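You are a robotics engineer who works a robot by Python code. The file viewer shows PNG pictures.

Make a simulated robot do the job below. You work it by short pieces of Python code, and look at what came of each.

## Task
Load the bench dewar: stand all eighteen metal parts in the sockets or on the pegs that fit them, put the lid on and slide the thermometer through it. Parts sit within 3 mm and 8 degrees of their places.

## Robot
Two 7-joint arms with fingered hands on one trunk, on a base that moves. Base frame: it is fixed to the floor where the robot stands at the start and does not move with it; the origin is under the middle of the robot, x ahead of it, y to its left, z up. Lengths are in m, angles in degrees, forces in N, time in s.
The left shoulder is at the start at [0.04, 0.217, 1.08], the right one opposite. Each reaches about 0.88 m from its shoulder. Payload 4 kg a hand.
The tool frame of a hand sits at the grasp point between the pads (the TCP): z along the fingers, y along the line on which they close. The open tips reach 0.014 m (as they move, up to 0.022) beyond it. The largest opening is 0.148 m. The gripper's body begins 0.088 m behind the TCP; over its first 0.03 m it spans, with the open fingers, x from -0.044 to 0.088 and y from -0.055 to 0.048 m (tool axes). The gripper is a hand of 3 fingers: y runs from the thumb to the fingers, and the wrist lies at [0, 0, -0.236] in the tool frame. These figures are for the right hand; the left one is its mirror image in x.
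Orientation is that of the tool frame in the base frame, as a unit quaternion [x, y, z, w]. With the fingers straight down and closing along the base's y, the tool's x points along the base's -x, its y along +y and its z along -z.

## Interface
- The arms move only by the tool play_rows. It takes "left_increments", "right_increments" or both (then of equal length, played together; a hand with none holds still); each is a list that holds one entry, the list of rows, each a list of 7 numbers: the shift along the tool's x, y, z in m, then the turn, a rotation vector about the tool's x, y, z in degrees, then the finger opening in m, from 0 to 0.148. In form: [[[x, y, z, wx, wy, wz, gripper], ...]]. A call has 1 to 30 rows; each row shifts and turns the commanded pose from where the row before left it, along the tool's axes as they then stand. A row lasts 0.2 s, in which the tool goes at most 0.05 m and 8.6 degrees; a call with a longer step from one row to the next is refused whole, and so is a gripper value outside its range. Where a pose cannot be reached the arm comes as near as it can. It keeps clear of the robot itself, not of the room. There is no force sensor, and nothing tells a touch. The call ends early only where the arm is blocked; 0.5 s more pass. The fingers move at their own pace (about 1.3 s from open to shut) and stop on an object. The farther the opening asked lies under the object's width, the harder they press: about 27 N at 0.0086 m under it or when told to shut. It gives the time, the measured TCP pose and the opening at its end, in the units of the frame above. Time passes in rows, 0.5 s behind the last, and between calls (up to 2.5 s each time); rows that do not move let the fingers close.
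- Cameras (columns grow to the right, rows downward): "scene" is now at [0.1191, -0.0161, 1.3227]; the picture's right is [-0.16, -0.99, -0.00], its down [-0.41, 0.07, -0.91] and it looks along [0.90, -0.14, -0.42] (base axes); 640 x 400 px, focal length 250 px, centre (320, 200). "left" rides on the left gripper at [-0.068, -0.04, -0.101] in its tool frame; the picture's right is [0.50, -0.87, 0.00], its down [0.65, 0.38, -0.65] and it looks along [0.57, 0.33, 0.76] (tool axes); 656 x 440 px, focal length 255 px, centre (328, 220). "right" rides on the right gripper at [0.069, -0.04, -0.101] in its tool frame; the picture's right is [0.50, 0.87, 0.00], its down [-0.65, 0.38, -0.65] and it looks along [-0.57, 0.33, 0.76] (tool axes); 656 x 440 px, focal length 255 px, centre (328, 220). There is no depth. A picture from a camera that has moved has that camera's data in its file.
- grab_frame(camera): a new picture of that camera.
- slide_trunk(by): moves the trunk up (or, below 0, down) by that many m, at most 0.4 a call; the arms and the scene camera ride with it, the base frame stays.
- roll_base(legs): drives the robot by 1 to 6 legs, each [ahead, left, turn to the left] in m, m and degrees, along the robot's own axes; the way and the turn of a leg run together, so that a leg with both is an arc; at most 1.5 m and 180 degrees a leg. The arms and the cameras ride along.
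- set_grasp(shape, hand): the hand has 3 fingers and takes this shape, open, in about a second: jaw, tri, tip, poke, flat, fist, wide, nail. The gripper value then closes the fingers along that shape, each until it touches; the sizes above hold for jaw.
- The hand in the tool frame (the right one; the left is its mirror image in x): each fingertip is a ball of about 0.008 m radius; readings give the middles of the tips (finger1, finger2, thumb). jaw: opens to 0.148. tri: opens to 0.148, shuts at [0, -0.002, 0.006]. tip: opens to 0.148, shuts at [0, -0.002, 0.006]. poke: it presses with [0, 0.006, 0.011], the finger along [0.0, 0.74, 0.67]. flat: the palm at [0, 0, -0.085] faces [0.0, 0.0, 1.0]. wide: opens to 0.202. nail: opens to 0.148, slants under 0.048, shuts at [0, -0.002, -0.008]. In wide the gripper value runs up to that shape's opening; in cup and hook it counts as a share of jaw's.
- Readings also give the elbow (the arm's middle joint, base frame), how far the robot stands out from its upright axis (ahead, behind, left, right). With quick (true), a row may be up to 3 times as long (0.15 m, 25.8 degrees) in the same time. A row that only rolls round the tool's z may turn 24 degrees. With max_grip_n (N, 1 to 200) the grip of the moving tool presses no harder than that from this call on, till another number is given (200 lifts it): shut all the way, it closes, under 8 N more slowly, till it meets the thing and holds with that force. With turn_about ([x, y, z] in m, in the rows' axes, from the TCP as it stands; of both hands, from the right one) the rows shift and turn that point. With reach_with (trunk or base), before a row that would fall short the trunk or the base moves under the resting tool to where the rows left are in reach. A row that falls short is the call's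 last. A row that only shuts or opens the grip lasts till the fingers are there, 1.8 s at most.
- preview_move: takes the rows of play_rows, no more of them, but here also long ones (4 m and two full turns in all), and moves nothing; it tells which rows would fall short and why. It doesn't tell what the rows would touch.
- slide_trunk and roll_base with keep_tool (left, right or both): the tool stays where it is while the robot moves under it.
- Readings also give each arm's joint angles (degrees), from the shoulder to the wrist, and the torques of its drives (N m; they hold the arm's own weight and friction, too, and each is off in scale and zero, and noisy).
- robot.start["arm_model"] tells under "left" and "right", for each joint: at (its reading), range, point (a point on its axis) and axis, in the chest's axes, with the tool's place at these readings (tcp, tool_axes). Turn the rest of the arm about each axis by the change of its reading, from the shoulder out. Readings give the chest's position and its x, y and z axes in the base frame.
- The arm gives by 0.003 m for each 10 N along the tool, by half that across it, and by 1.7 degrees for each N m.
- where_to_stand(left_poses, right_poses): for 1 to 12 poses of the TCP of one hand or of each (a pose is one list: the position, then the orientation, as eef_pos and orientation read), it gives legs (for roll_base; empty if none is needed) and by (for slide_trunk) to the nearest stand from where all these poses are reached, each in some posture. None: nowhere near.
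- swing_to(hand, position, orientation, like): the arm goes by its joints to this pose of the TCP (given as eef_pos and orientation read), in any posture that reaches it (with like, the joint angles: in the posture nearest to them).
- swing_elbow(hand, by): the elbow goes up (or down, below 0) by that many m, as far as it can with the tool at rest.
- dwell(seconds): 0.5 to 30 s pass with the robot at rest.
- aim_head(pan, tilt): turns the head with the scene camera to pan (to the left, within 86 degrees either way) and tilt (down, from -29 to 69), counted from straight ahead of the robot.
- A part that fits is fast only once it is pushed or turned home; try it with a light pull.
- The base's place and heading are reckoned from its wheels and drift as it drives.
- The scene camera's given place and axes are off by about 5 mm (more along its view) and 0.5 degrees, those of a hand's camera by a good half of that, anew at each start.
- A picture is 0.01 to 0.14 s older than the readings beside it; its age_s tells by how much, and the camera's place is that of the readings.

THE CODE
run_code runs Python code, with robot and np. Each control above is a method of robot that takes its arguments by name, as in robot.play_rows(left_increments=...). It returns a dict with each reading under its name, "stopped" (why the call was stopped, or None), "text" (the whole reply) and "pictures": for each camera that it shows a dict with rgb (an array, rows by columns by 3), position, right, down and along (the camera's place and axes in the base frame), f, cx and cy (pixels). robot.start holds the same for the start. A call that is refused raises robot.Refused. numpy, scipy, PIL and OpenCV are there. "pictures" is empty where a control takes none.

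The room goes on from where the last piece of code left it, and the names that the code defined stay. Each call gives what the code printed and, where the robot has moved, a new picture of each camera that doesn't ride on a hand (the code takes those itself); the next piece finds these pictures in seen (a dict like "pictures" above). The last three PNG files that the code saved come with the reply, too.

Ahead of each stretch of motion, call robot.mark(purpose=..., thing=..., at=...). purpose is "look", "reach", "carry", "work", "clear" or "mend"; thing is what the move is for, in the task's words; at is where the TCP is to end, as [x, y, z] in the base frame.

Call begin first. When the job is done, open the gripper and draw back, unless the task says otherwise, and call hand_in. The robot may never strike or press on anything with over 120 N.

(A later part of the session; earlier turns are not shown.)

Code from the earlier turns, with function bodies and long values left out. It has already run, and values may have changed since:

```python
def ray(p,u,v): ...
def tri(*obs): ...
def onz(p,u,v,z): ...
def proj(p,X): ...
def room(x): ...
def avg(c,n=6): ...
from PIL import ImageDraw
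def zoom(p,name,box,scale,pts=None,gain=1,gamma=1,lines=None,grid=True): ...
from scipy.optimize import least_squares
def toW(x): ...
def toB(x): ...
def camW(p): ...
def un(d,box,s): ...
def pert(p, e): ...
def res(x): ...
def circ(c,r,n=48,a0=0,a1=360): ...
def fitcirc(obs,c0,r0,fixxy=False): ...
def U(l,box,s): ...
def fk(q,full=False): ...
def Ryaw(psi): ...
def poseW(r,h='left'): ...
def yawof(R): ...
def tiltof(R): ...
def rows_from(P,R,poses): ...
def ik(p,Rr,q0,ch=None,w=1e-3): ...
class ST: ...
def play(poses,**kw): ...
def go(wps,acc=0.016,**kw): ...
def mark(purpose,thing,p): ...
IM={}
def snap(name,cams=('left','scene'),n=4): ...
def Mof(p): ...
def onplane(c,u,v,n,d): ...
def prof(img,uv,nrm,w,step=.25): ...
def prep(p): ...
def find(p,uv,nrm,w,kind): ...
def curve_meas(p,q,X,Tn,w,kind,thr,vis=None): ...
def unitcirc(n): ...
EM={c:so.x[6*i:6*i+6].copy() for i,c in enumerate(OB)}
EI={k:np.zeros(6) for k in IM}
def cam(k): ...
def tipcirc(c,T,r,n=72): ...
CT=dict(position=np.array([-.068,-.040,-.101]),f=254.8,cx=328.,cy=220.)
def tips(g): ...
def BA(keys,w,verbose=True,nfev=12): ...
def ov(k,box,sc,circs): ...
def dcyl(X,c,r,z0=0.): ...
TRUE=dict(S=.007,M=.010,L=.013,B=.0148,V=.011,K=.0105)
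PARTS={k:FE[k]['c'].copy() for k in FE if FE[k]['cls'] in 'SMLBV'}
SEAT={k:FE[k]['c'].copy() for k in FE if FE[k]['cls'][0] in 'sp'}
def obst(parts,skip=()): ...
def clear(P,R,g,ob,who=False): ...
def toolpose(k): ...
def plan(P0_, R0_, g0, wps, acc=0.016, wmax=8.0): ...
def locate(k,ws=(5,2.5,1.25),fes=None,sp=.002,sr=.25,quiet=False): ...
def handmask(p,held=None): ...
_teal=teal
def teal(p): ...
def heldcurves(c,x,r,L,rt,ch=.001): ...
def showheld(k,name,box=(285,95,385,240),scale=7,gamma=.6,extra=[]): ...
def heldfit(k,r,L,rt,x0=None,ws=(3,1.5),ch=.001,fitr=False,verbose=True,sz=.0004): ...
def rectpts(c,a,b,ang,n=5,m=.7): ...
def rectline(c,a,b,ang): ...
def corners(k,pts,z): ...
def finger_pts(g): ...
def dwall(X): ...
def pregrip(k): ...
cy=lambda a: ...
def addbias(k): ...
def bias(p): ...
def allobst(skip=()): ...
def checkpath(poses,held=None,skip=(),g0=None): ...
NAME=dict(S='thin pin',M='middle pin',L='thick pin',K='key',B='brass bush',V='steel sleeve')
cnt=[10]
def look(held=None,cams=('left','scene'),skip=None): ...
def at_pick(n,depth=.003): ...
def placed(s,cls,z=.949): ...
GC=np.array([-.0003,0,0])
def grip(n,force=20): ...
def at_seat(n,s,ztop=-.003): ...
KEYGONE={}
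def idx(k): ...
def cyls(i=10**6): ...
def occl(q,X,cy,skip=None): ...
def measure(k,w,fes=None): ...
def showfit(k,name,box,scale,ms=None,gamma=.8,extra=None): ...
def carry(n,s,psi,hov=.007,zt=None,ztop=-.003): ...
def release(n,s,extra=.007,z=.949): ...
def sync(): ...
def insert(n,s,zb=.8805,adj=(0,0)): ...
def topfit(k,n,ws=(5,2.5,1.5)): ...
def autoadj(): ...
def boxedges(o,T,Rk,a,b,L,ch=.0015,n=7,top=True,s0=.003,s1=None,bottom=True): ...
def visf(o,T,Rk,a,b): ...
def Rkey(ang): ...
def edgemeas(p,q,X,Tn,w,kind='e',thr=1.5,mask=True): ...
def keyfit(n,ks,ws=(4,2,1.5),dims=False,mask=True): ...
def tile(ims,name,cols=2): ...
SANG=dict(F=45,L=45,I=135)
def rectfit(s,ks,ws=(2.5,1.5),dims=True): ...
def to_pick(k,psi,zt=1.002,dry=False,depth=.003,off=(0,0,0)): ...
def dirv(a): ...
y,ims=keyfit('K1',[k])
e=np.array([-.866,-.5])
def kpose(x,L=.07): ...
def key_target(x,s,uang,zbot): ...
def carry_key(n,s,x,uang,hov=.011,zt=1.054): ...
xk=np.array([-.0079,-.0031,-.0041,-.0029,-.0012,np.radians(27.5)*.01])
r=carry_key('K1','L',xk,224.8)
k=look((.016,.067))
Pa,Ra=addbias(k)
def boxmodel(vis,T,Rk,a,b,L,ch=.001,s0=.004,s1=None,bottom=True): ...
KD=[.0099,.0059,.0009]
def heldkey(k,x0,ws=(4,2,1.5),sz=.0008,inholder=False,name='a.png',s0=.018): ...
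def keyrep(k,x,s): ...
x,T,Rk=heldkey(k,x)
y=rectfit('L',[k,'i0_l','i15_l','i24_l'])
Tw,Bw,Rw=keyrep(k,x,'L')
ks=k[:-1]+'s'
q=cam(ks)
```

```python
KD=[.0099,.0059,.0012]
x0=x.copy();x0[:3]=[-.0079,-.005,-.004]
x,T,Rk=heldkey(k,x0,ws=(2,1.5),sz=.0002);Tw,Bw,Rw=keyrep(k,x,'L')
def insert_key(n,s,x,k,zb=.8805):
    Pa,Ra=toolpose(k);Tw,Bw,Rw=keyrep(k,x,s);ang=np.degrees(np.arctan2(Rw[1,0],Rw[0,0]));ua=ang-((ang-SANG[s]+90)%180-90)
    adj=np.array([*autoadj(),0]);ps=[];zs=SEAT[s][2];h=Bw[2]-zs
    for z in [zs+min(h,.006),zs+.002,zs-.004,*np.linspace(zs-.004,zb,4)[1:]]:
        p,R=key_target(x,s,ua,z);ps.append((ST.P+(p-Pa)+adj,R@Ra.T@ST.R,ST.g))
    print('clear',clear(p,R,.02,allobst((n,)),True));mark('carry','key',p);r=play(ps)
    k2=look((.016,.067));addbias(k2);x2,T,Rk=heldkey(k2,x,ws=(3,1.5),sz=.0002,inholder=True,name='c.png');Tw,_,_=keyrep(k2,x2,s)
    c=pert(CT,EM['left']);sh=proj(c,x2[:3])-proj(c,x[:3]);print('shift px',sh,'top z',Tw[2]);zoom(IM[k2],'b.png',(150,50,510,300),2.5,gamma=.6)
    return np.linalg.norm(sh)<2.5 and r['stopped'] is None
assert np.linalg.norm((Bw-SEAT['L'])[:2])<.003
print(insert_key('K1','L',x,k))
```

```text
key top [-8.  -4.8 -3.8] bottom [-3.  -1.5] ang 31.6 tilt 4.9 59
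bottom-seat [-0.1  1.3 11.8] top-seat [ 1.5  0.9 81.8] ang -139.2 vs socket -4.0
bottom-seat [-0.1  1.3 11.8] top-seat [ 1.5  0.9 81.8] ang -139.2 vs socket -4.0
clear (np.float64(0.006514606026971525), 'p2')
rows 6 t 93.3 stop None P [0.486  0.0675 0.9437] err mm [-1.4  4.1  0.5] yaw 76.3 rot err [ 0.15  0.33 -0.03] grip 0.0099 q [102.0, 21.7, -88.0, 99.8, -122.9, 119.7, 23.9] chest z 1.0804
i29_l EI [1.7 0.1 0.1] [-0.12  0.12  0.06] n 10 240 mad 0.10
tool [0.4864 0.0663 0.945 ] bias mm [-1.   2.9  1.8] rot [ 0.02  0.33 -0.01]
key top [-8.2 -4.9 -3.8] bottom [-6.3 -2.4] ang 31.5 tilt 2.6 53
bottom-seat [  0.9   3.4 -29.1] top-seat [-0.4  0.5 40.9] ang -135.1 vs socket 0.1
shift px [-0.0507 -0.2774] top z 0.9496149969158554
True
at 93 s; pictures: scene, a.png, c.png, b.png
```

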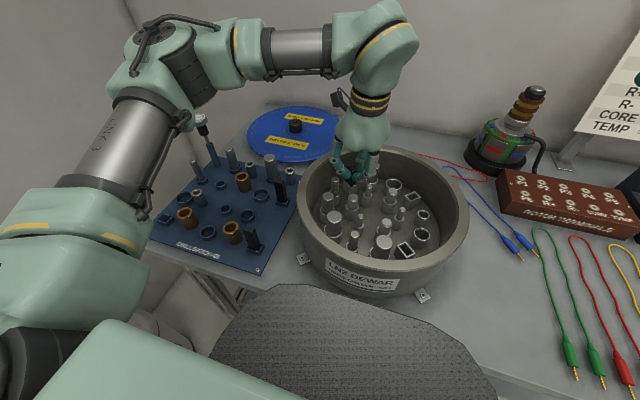

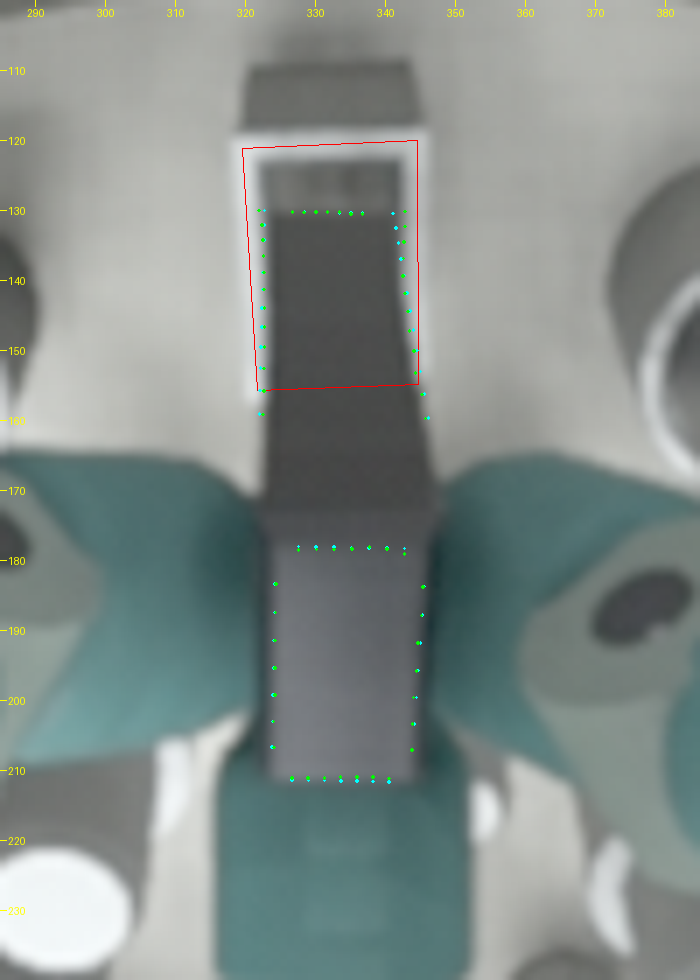

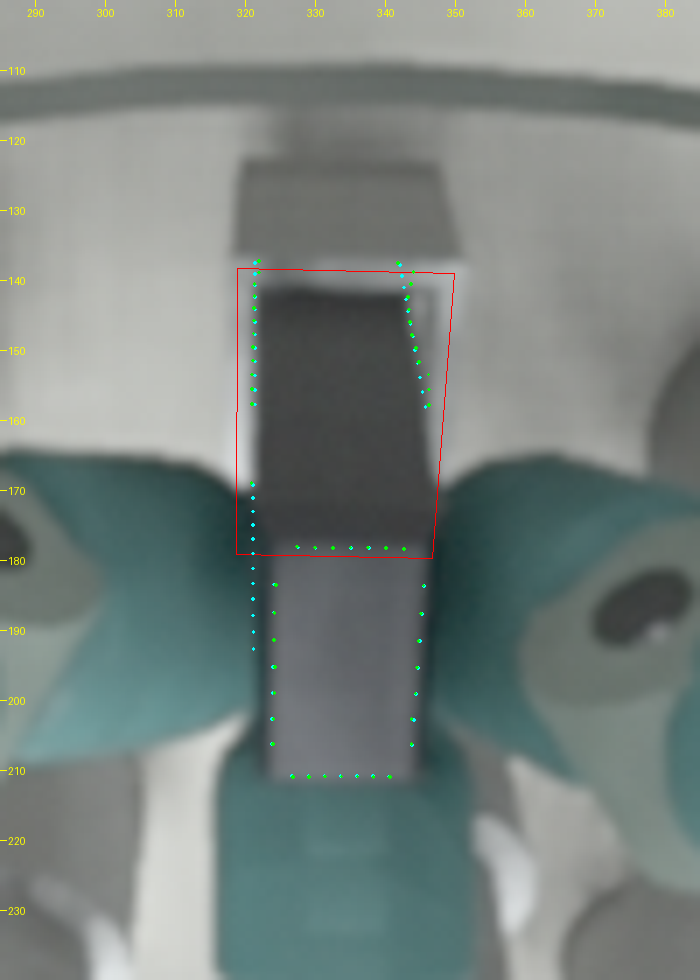

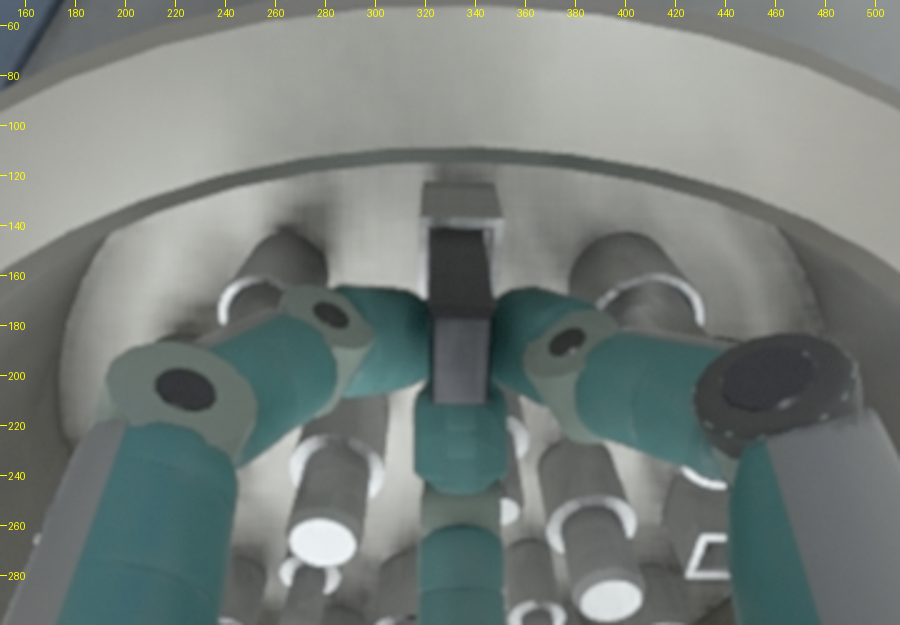

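```python
def pregrip(k): return round(2*TRUE[k[0]]+.012,4) if k[0]!='K' else .029
def to_pick(k,psi,zt=1.002,dry=False,depth=.003,off=(0,0,0),skip=(),**kw):
    tg=PARTS[k]+[0,0,-depth]+off;c=tg-bias(tg);g=pregrip(k);grel=ST.g
    if abs(g-grel)<.0032: g=grel if grel>=g-.001 else grel+.0032
    wps=[dict(p=[ST.P[0],ST.P[1],zt],b=.022),dict(p=[c[0],c[1],zt],R=Ryaw(psi),g=g,gat=.1,b=.045),dict(p=c+[0,0,.02],b=.01),dict(p=c,v=.02)]
    poses=plan(ST.P,ST.R,grel,wps);a,_=checkpath(poses,skip=skip)
    if dry: return poses
    assert a>-1.5
    mark('reach',NAME[k[0]],tg)
    return play(poses,**kw)
release('K1','L',.005);r=to_pick('K2',59.8,off=.0075*dirv(90),skip=('K2','inL'))
k=look();ST.k=k;Pa,Ra=addbias(k);y,ims=keyfit('K2',[k]);tile(ims,'a.png');showfit(k,'b.png',(0,0,656,330),2,IM[k]['ms']);zoom(IM[k[:-1]+'s'],'c.png',(290,130,470,280),5,gamma=.7)
```

```text
rows 1 t 94.5 stop None P [0.486  0.0673 0.9442] err mm [-1.3  3.9  1. ] yaw 76.3 rot err [ 0.08  0.23 -0.04] grip 0.0223 q [102.0, 21.7, -88.0, 99.8, -122.9, 119.7, 23.9] chest z 1.0804
[[-0.0167, 0.0107, 0.0058], [0.0151, 0.0098, 0.0058], [0.0005, -0.0185, 0.0054]]
clear fingers [(-3.3, 'inL', 0), (23.6, 'wall', 4), (30.2, 'wall', 11)] 
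Traceback (most recent call last):
  File "code49", line 12, in <module>
    release('K1','L',.005);r=to_pick('K2',59.8,off=.0075*dirv(90),skip=('K2','inL'))
                             ~~~~~~~^^^^^^^^^^^^^^^^^^^^^^^^^^^^^^^^^^^^^^^^^^^^^^^^
  File "code49", line 9, in to_pick
    assert a>-1.5
           ^^^^^^
AssertionError
at 95 s; pictures: scene
```

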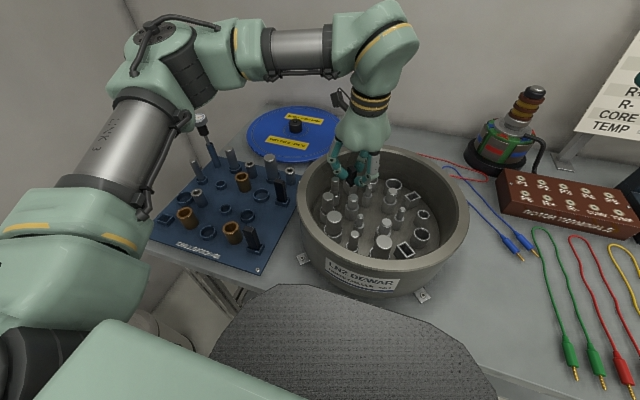

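```python
r=to_pick('K2',59.8,off=.0075*dirv(90),skip=('K2','L'))
k=look();ST.k=k;Pa,Ra=addbias(k);y,ims=keyfit('K2',[k]);tile(ims,'a.png');showfit(k,'b.png',(0,0,656,330),2,IM[k]['ms']);zoom(IM[k[:-1]+'s'],'c.png',(290,130,470,280),5,gamma=.7)
```

```text
clear fingers [(5.6, 'p2', 0), (23.6, 'wall', 4), (30.2, 'wall', 11)] 
rows 10 t 97.9 stop None P [0.4332 0.2202 0.9247] err mm [-0.6  2.8  2.6] yaw 59.8 rot err [0.   0.   0.04] grip 0.0282 q [102.1, 48.8, -90.1, 116.8, -117.6, 115.9, -0.3] chest z 1.0782
i30_l EI [ 0.1 -0.6 -0. ] [-0.05  0.07  0.03] n 12 281 mad 0.22
tool [0.4325 0.2202 0.924 ] bias mm [-1.3  2.8  1.9] rot [ 0.06 -0.1  -0.01]
K2 [0.4329 0.2121] ang 91.2 dims [19.8 11.8  1.2]
at 98 s; pictures: scene, a.png, b.png, c.png
```

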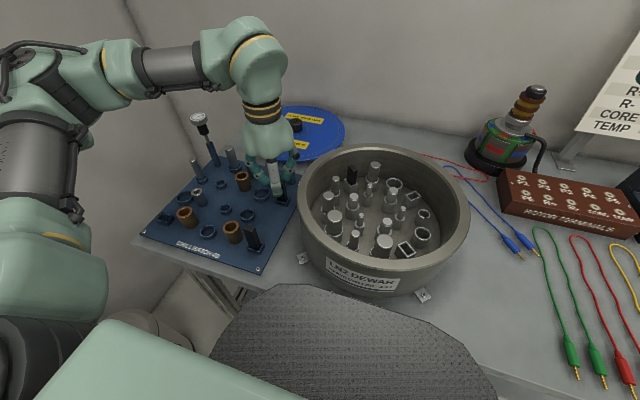

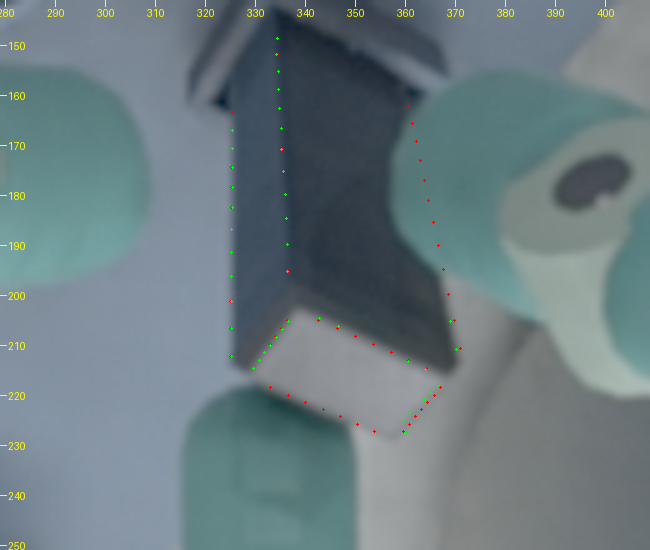

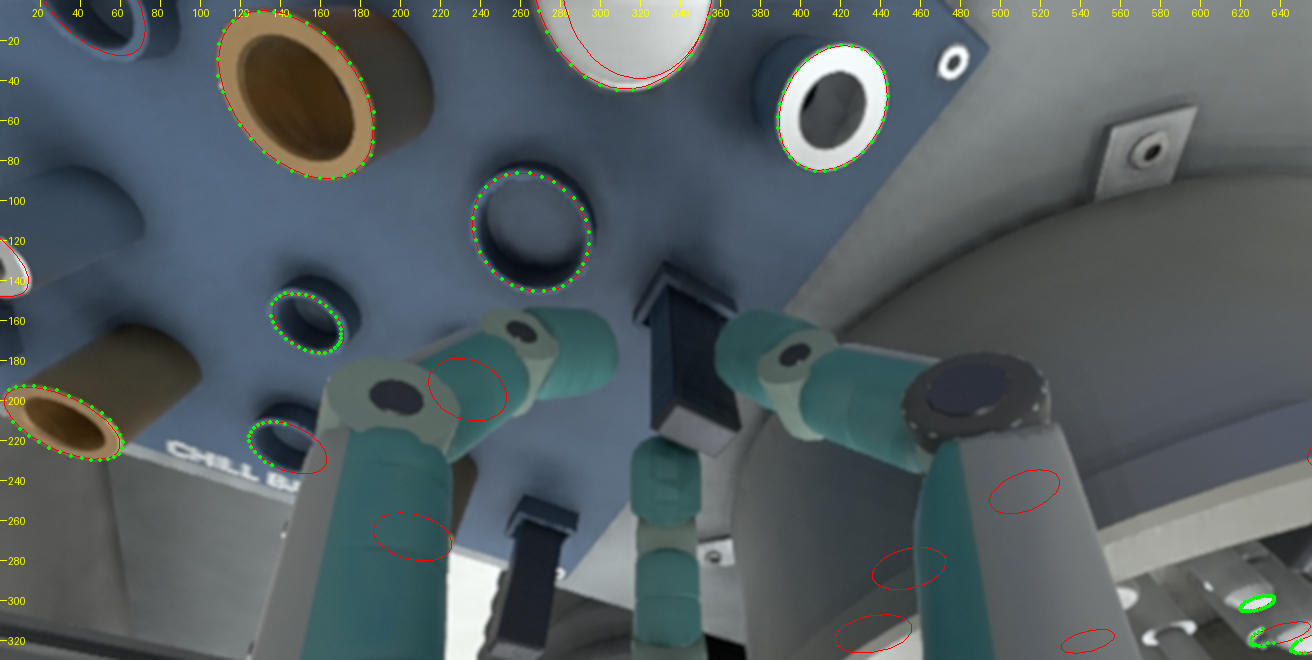

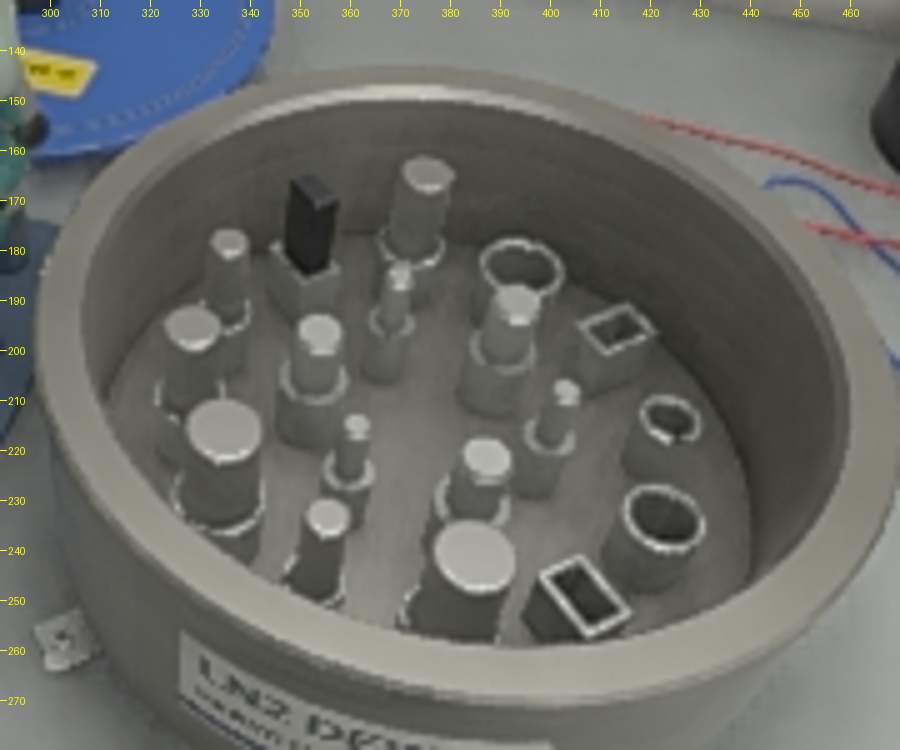

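```python
ST.corr=np.array([y[0],y[1],.924])+.0077*dirv(90.5)-Pa+ST.R@GC;print(ST.corr)
grip('K2')
k=look((.016,.067));Pa,Ra=addbias(k)
t=Ra.T@(np.array([y[0],y[1],.927])-Pa);xk0=np.array([*t,t[0],t[1],np.radians(149)*.01]);print(t)
x,T,Rk=heldkey(k,xk0,ws=(5,3,1.5),sz=.0003,inholder=True,s0=.005);print(Pa+Ra@T);zoom(IM[k],'b.png',(200,80,470,280),4,gamma=.6)
```

```text
[ 0.0005 -0.0002 -0.    ]
rows 1 t 99.2 stop None P [0.4333 0.2199 0.9242] err mm [-0.4  2.5  2.1] yaw 59.8 rot err [0.   0.   0.04] grip 0.014 q [102.0, 48.8, -90.1, 116.9, -117.6, 115.8, -0.2] chest z 1.0782
[[-0.0064, 0.0037, 0.0022], [0.008, 0.0071, 0.0039], [0.0005, -0.0124, 0.0049]]
i31_l EI [ 0.8 -1.1  0.8] [0.01 0.02 0.  ] n 12 300 mad 0.23
tool [0.4328 0.2198 0.9234] bias mm [-0.9  2.4  1.3] rot [ 0.03 -0.04 -0.01]
[ 0.0066 -0.0039 -0.0036]
key top [ 8.  -4.1 -3.4] bottom [ 0.1 -5.2] ang 151.5 tilt 6.5 37
[0.4324 0.2108 0.9268]
at 99 s; pictures: scene, a.png, b.png
```

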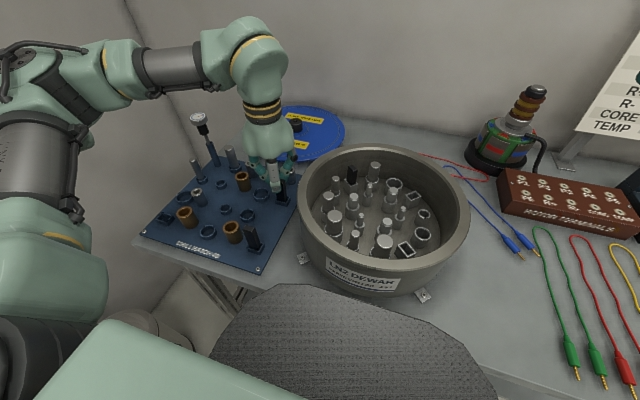

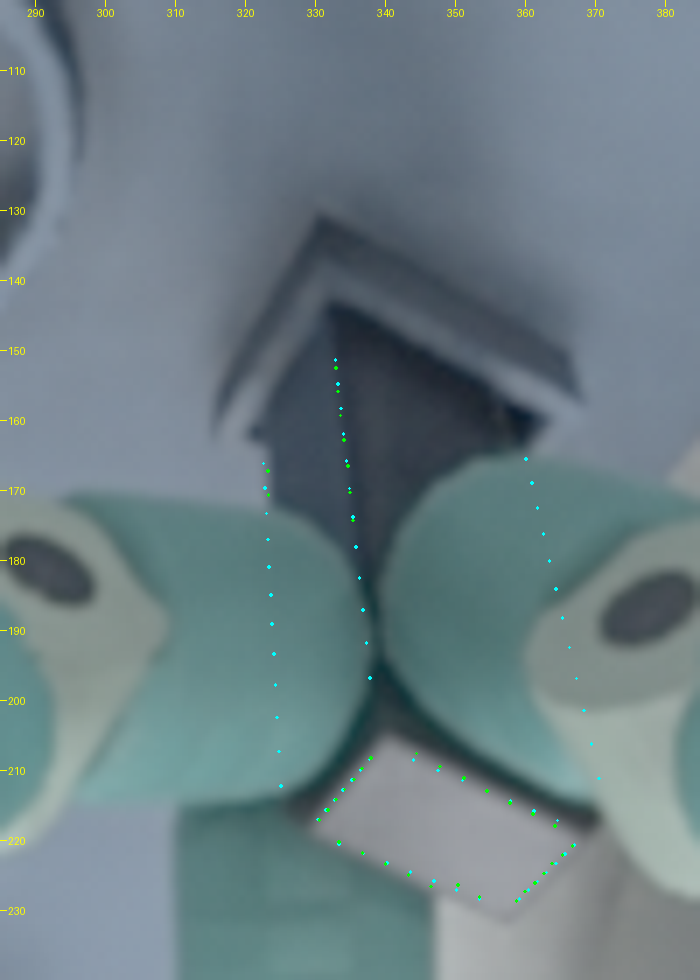

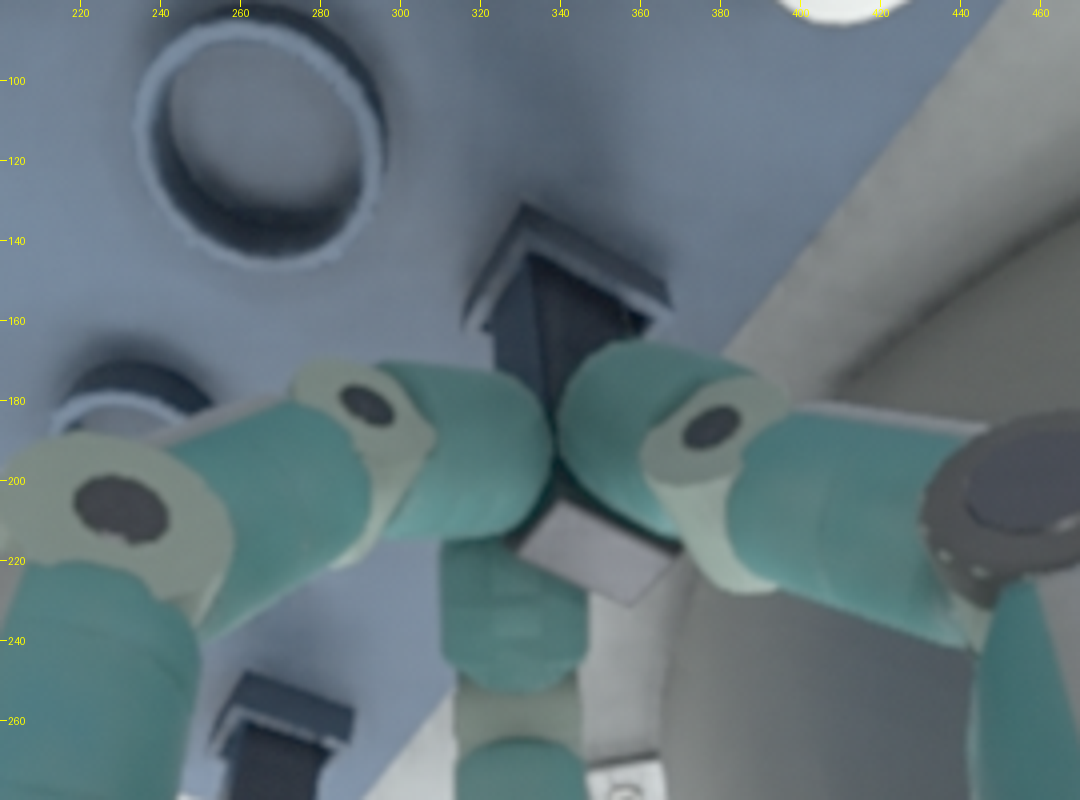

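```python
xk=x.copy();xk[3:5]=[.0058,-.004]
r=carry_key('K2','F',xk,44.4,hov=.010);print(r['left_fingertips'])
k=look((.02,.067));ST.k=k;Pa,Ra=addbias(k)
x,T,Rk=heldkey(k,xk,ws=(5,3,1.5),sz=.0003);keyrep(k,x,'F');zoom(IM[k],'b.png',(200,80,470,280),4,gamma=.6)
```

```text
yaw 15.924660168762912 tilt [-1.6758 -0.5519]
clear at seat (np.float64(0.005291080782632329), 'p5')
clear fingers [(31.2, 'wall', 0), (72.0, 'wall', 5), (27.4, 'inE', 15)] ('part', [(25.7, 'wall', 5), (21.1, 'wall', 5), (17.1, 'inE', 12)])
rows 14 t 103.2 stop None P [ 0.3674 -0.0494  0.9837] err mm [-0.4  3.2  1.2] yaw 15.8 rot err [-0.07  0.42 -0.15] grip 0.0132 q [106.2, 7.7, -81.5, 106.0, -108.5, 116.0, -12.3] chest z 1.0784
[[-0.005, 0.0031, 0.0037], [0.0096, 0.0058, 0.0038], [-0.0005, -0.0123, 0.0047]]
i32_l EI [-0.4 -1.2 -0.3] [0.02 0.   0.05] n 9 220 mad 0.15
tool [ 0.3674 -0.0495  0.9839] bias mm [-0.4  3.1  1.4] rot [-0.1   0.3  -0.15]
key top [ 8.9 -6.  -3.2] bottom [ 2.8 -2.2] ang 149.2 tilt 5.9 58
bottom-seat [2.5 4.5 8.9] top-seat [ 0.   0.1 78.7] ang 46.4 vs socket 2.1
at 103 s; pictures: scene, a.png, b.png
```

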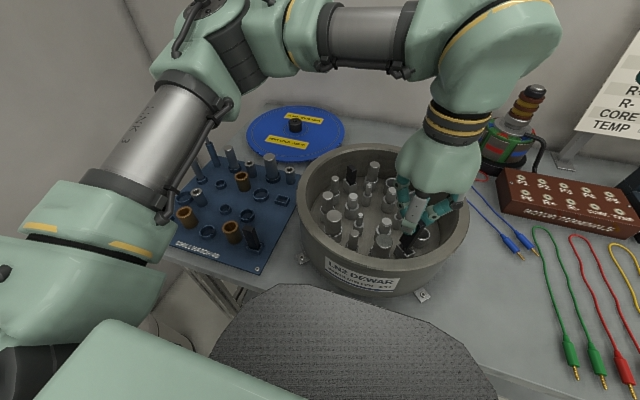

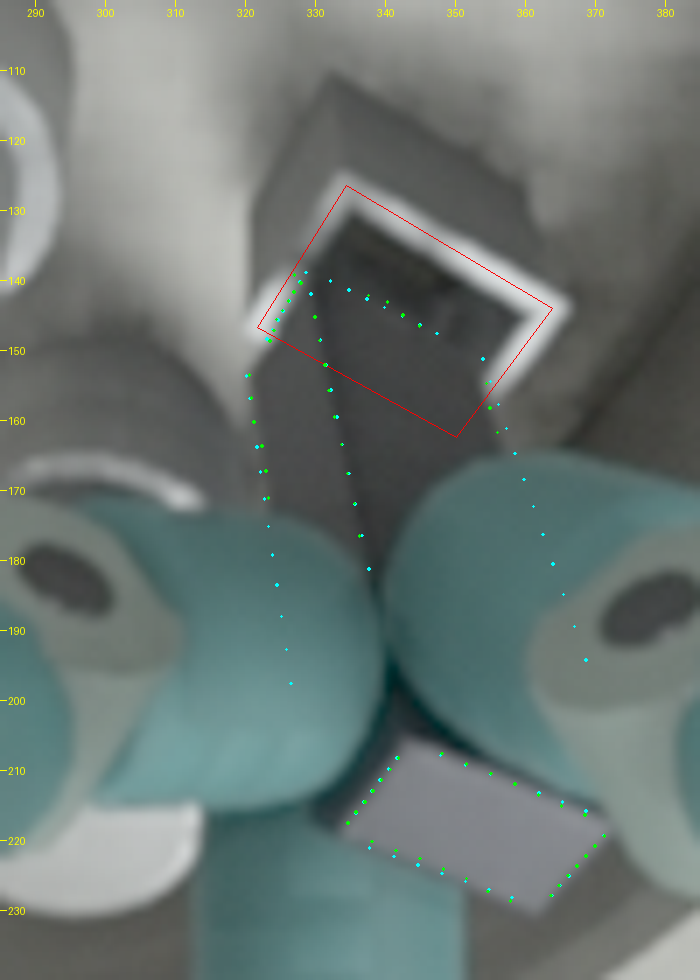

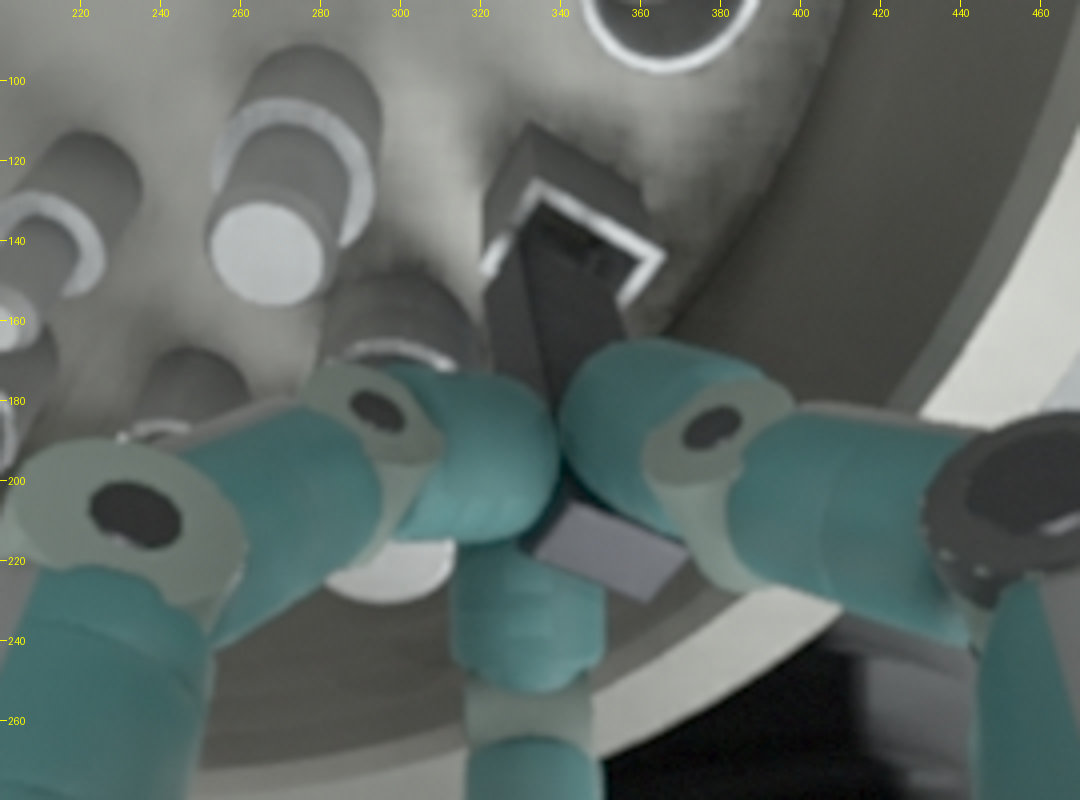

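```python
def insert_key(n,s,x,k,zb=.8805):
    Pa,Ra=toolpose(k);Tw,Bw,Rw=keyrep(k,x,s);ang=np.degrees(np.arctan2(Rw[1,0],Rw[0,0]));ua=ang-((ang-SANG[s]+90)%180-90)
    adj=np.array([*autoadj(),0]);ps=[];zs=SEAT[s][2];h=Bw[2]-zs;big=np.linalg.norm((Bw-SEAT[s])[:2])>.0025
    for z in ([zs+h-.001] if big else [])+[zs+min(h-.002,.006),zs+.002,zs-.004,*np.linspace(zs-.004,zb,4)[1:]]:
        p,R=key_target(x,s,ua,z);ps.append((ST.P+(p-Pa)+adj,R@Ra.T@ST.R,ST.g))
    print('clear',clear(p,R,.02,allobst((n,)),True));mark('carry','key',p);r=play(ps)
    k2=look((.02,.067));addbias(k2);x2,T,Rk=heldkey(k2,x,ws=(3,1.5),sz=.0002,inholder=True,name='c.png');Tw,_,_=keyrep(k2,x2,s)
    c=pert(CT,EM['left']);sh=proj(c,x2[:3])-proj(c,x[:3]);print('shift px',sh,'top z',Tw[2]);zoom(IM[k2],'b.png',(150,50,510,300),2.5,gamma=.6)
    return np.linalg.norm(sh)<2.5 and r['stopped'] is None
print(insert_key('K2','F',x,k,.881))
```

```text
bottom-seat [2.5 4.5 8.9] top-seat [ 0.   0.1 78.7] ang 46.4 vs socket 2.1
clear (np.float64(0.0032693625676644585), 'inE')
rows 7 t 105.1 stop None P [ 0.3677 -0.0518  0.9476] err mm [-0.3  1.   2.3] yaw 13.8 rot err [ 0.27  0.19 -0.  ] grip 0.0131 q [100.5, 9.6, -82.1, 108.5, -110.1, 111.2, -11.7] chest z 1.0784
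i33_l EI [-0.7  0.1 -0.1] [ 0.11 -0.04 -0.  ] n 5 120 mad 0.11
tool [ 0.3679 -0.0508  0.9474] bias mm [-0.1  2.   2.1] rot [0.16 0.05 0.01]
key top [ 8.9 -6.1 -3.2] bottom [ 3.6 -0.7] ang 149.5 tilt 6.2 39
bottom-seat [ -0.5   0.8 -27.1] top-seat [ 0.4 -0.9 42.9] ang 44.2 vs socket -0.2
shift px [ 0.2628 -0.123 ] top z 0.9516784063020656
True
at 105 s; pictures: scene, c.png, b.png
```

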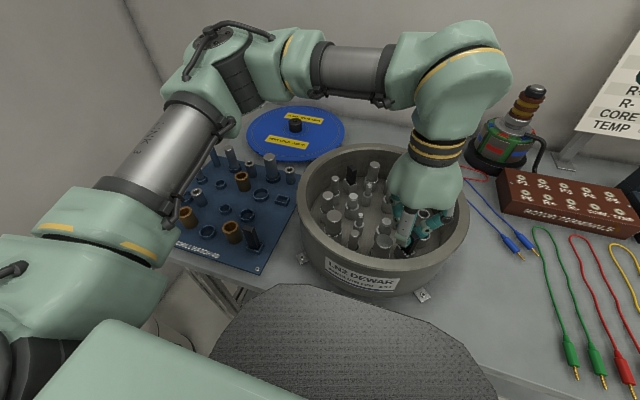

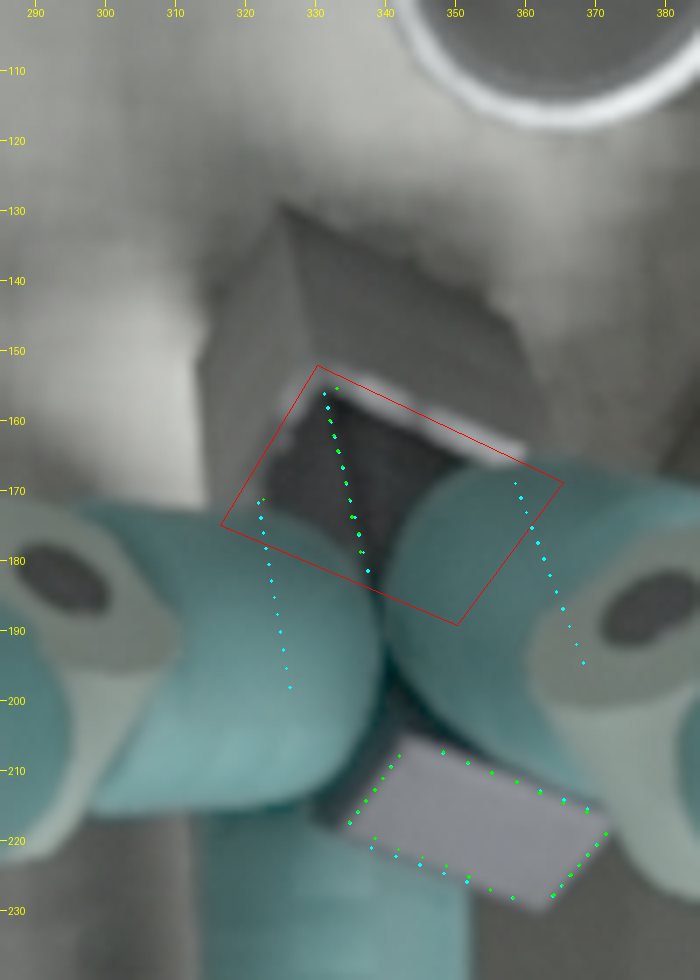

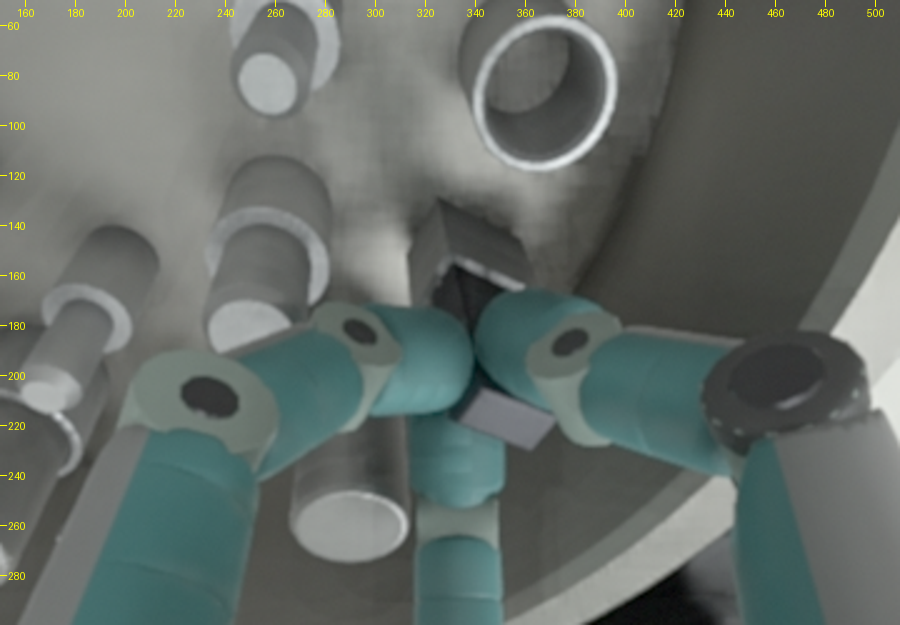

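```python
release('K2','F',.004);r=to_pick('L2',15,skip=('F',));at_pick('L2');zoom(IM[ST.k[:-1]+'s'],'c.png',(290,130,470,280),5,gamma=.7)
```

```text
rows 1 t 106.1 stop None P [ 0.3675 -0.0523  0.9474] err mm [-0.5  0.5  2.1] yaw 13.8 rot err [ 0.27  0.19 -0.  ] grip 0.0216 q [100.4, 9.6, -82.0, 108.5, -110.1, 111.1, -11.6] chest z 1.0784
[[-0.0095, 0.0055, 0.0027], [0.0144, 0.0087, 0.0038], [-0.0001, -0.0164, 0.0049]]
clear fingers [(4.2, 'inE', 0), (24.6, 'wall', 7), (5.0, 'L2', 13)] 
rows 14 t 110.1 stop None P [0.4984 0.2651 0.924 ] err mm [0.  2.  1.7] yaw 14.7 rot err [-0.13  0.32 -0.26] grip 0.0403 q [106.3, 48.4, -98.9, 100.4, -114.9, 111.3, -60.0] chest z 1.08
i34_l EI [-1.5 -0.3  0.5] [-0.03  0.13  0.02] n 12 270 mad 0.25
tool [0.4977 0.266  0.9241] bias mm [-0.6  2.9  1.8] rot [-0.29  0.19 -0.23]
L2 top [0.4972 0.2652 0.927 ] vs map [-0.1 -0.4  0. ] dia 25.0 32
correction mm [-0.5 -0.8 -0.1]
at 110 s; pictures: scene, a.png, c.png
```

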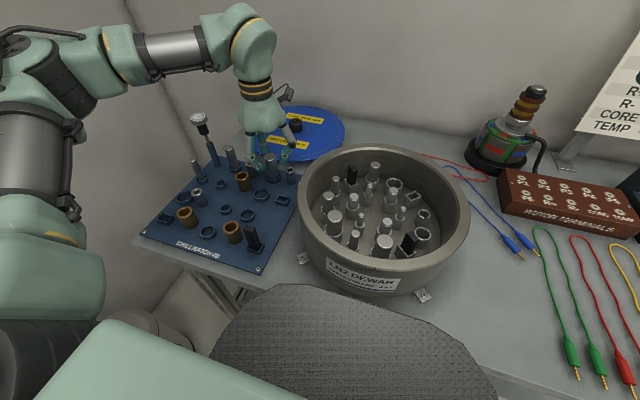

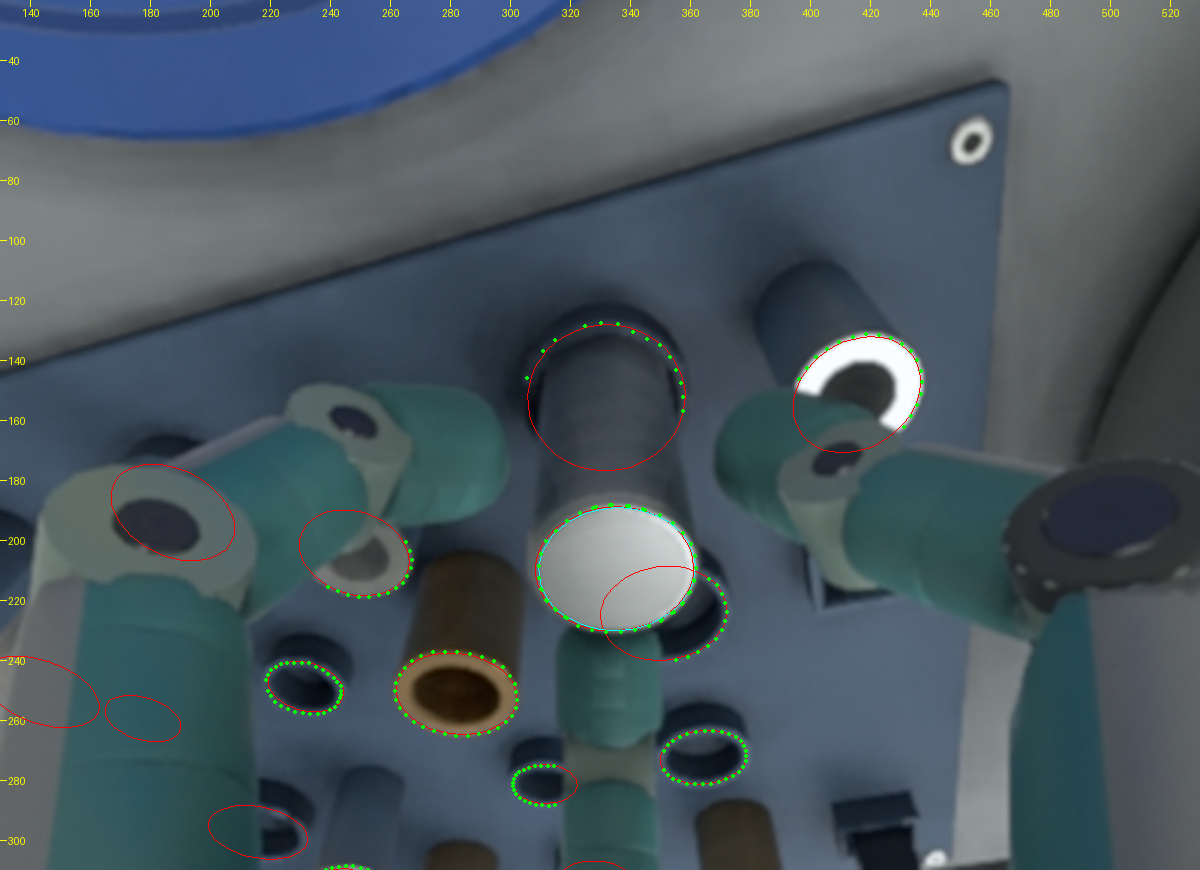

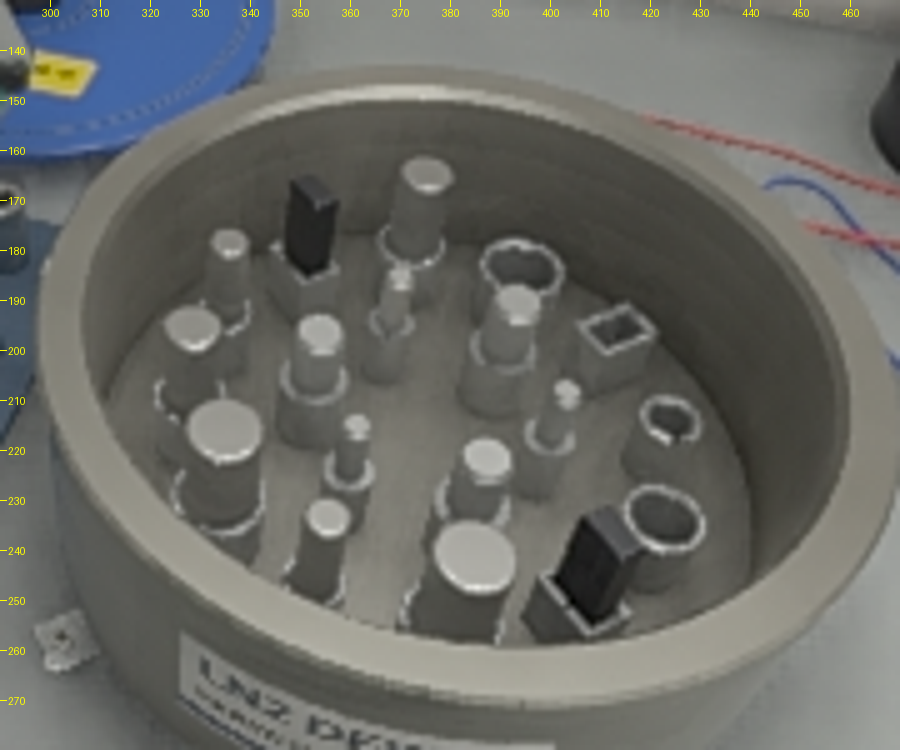

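```python
grip('L2');carry('L2','J',18.5,hov=.008);at_seat('L2','J')
```

```text
rows 2 t 111.8 stop None P [0.4986 0.2647 0.9228] err mm [1.1 2.4 0.6] yaw 14.7 rot err [-0.13  0.32 -0.26] grip 0.0264 q [106.3, 48.3, -98.9, 100.6, -114.9, 111.3, -59.8] chest z 1.08
[[-0.0173, 0.0099, 0.0056], [0.0154, 0.0106, 0.004], [-0.0005, -0.0176, 0.0049]]
clear fingers [(16.8, 'V2', 0), (75.2, 'wall', 7), (21.1, 'wall', 15)] ('part', [(20.6, 'V2', 0), (23.0, 'wall', 7), (18.5, 'inK', 12)])
rows 14 t 115.9 stop None P [ 0.5171 -0.0181  0.9822] err mm [0.5 1.8 0.2] yaw 18.3 rot err [-0.24  0.27 -0.18] grip 0.0268 q [106.9, 8.3, -90.4, 77.7, -113.3, 117.1, -40.7] chest z 1.0798
i35_l EI [-0.6 -0.4 -0.6] [-0.02  0.01 -0.11] n 14 315 mad 0.17
tool [ 0.5177 -0.0176  0.982 ] bias mm [1.1 2.3 0. ] rot [-0.11  0.19 -0.19]
held top [ 0.6  0.6 -3.1] bottom [-0.1  1.5] dia 28.0 25.0 tilt 1.0 n [30, 27]
bottom-seat [0.7 1.4 6.3] top-seat [ 0.6  0.4 76.3]
at 116 s; pictures: scene, a.png, b.png
```

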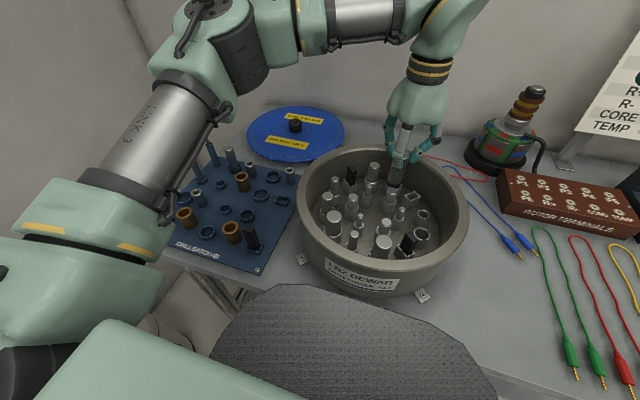

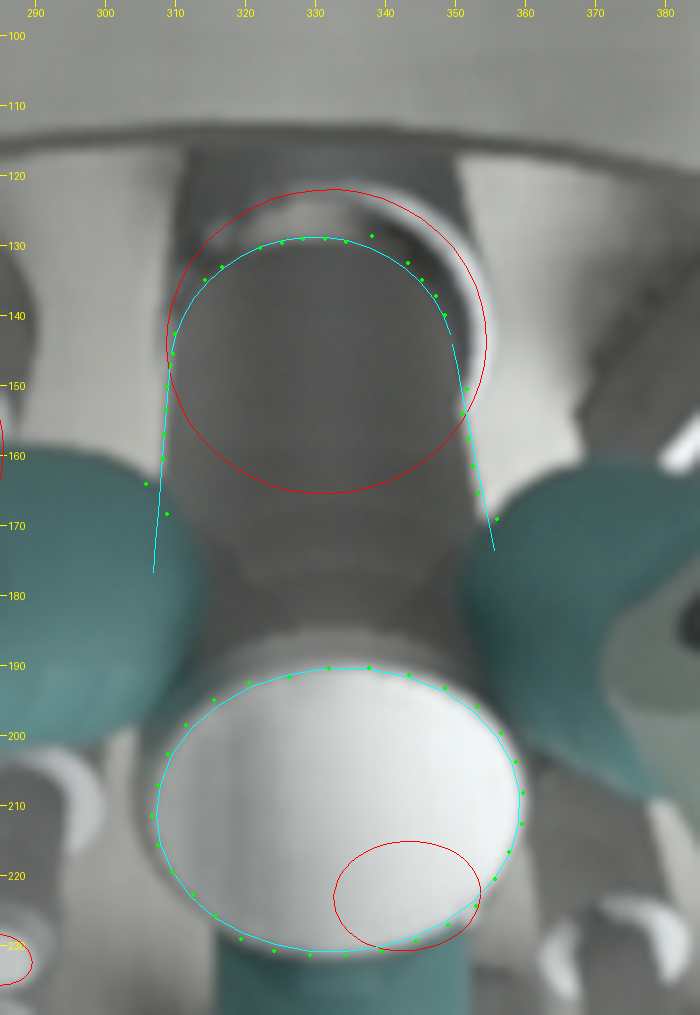

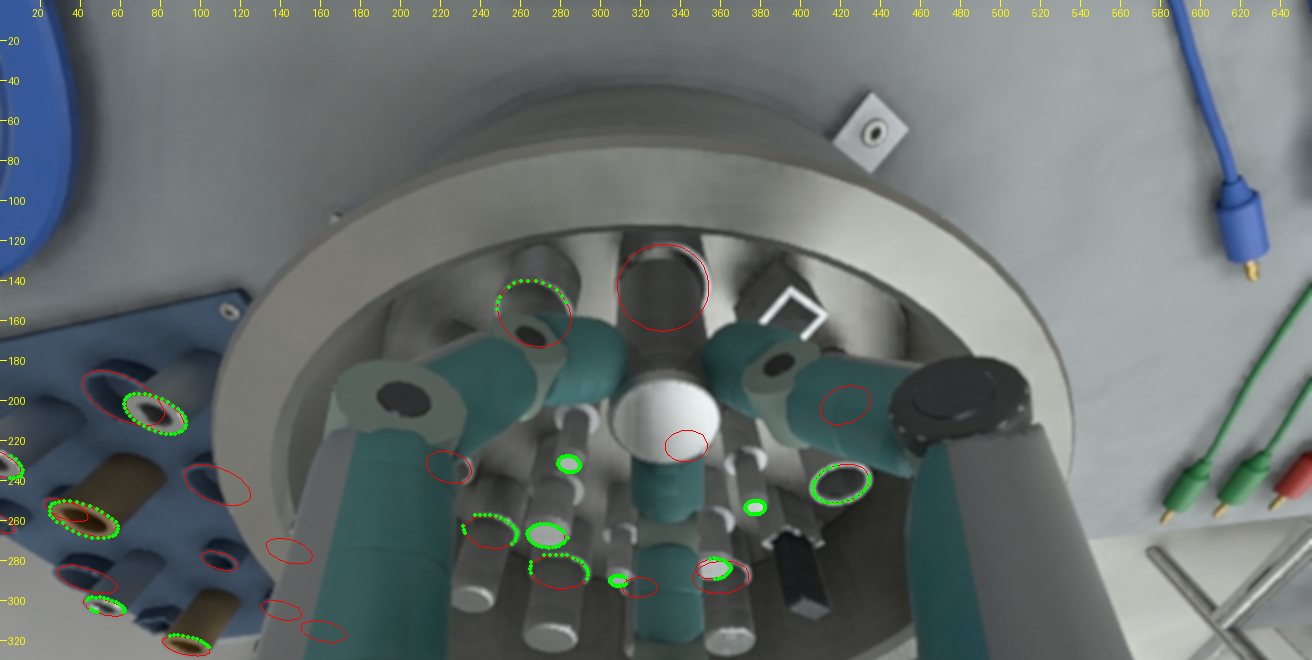

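```python
ok=insert('L2','J',.8805,(.0005,-.0002));print(ok)
def cylines(q,c,r,z0,z1):
    a=np.arctan2(*(q['position']-c)[1::-1]);D=np.hypot(*(q['position']-c)[:2]);b=np.arccos(r/D)
    L=[proj(q,circ([c[0],c[1],z],r)) for z in (z0,z1)]
    for s in(1,-1): L.append(proj(q,np.array([[c[0]+r*np.cos(a+s*b),c[1]+r*np.sin(a+s*b),z] for z in(z0,z1)])))
    return L
TC=np.array([.4985,.427,0])
TM=[(.0175,.990,1.0),(.011,.962,.990),(.004,.93,.962),(.008,.857,.932)]
def thermo(k,box,sc,c=TC,dz=0):
    q=cam(k);return zoom(IM[k],None,box,sc,gamma=.6,lines=sum([cylines(q,c,r,a+dz,b+dz) for r,a,b in TM],[]))
tile([thermo('i0_s',(170,100,240,180),9),thermo('i1_r',(520,250,590,330),9)],'a.png') if EI.setdefault('i1_r',np.zeros(6)) is not None else 0
for kk in ['i11_l','i20_l','i23_l','i26_l','i34_l','i30_l','i1_l','i35_l']: print(kk,proj(cam(kk),[[*TC[:2],z] for z in (.86,.93,1.0)]).round(0).tolist())
thermo('i23_l',(380,0,656,200),4.5).save('b.png')
```

```text
rows 6 t 117.6 stop None P [ 0.5167 -0.0177  0.9461] err mm [ 0.6  3.1 -1.3] yaw 18.3 rot err [-0.24  0.27 -0.18] grip 0.0268 q [103.2, 8.9, -90.9, 80.7, -114.8, 113.9, -37.1] chest z 1.0798
i36_l EI [-0.4 -1.1  0.9] [-0.2  -0.05  0.  ] n 12 252 mad 0.16
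tool [ 0.5159 -0.0178  0.9474] bias mm [-0.3  3.1 -0. ] rot [-0.13  0.25 -0.16]
held top [ 0.4  0.6 -3. ] bottom [1.8 2.1] dia 28.0 24.8 tilt 1.6 n [30, 16]
top shift px [-0.3 -0.2] top-seat [-1.1  0.3 41.6] top z 0.9504
True
i11_l [[5.0, -25.0], [-262.0, -46.0], [-3156.0, -269.0]]
i20_l [[544.0, 39.0], [687.0, 62.0], [1400.0, 178.0]]
i23_l [[430.0, 24.0], [502.0, 37.0], [921.0, 117.0]]
i26_l [[618.0, 145.0], [749.0, 209.0], [1092.0, 377.0]]
i34_l [[132.0, 200.0], [62.0, 273.0], [-87.0, 427.0]]
i30_l [[-203.0, -401.0], [-1955.0, -1738.0], [1314.0, 757.0]]
i1_l [[44.0, -19.0], [-88.0, -29.0], [-450.0, -56.0]]
i35_l [[-53.0, 219.0], [-140.0, 269.0], [-277.0, 348.0]]
at 118 s; pictures: scene, c.png, a.png, b.png
```

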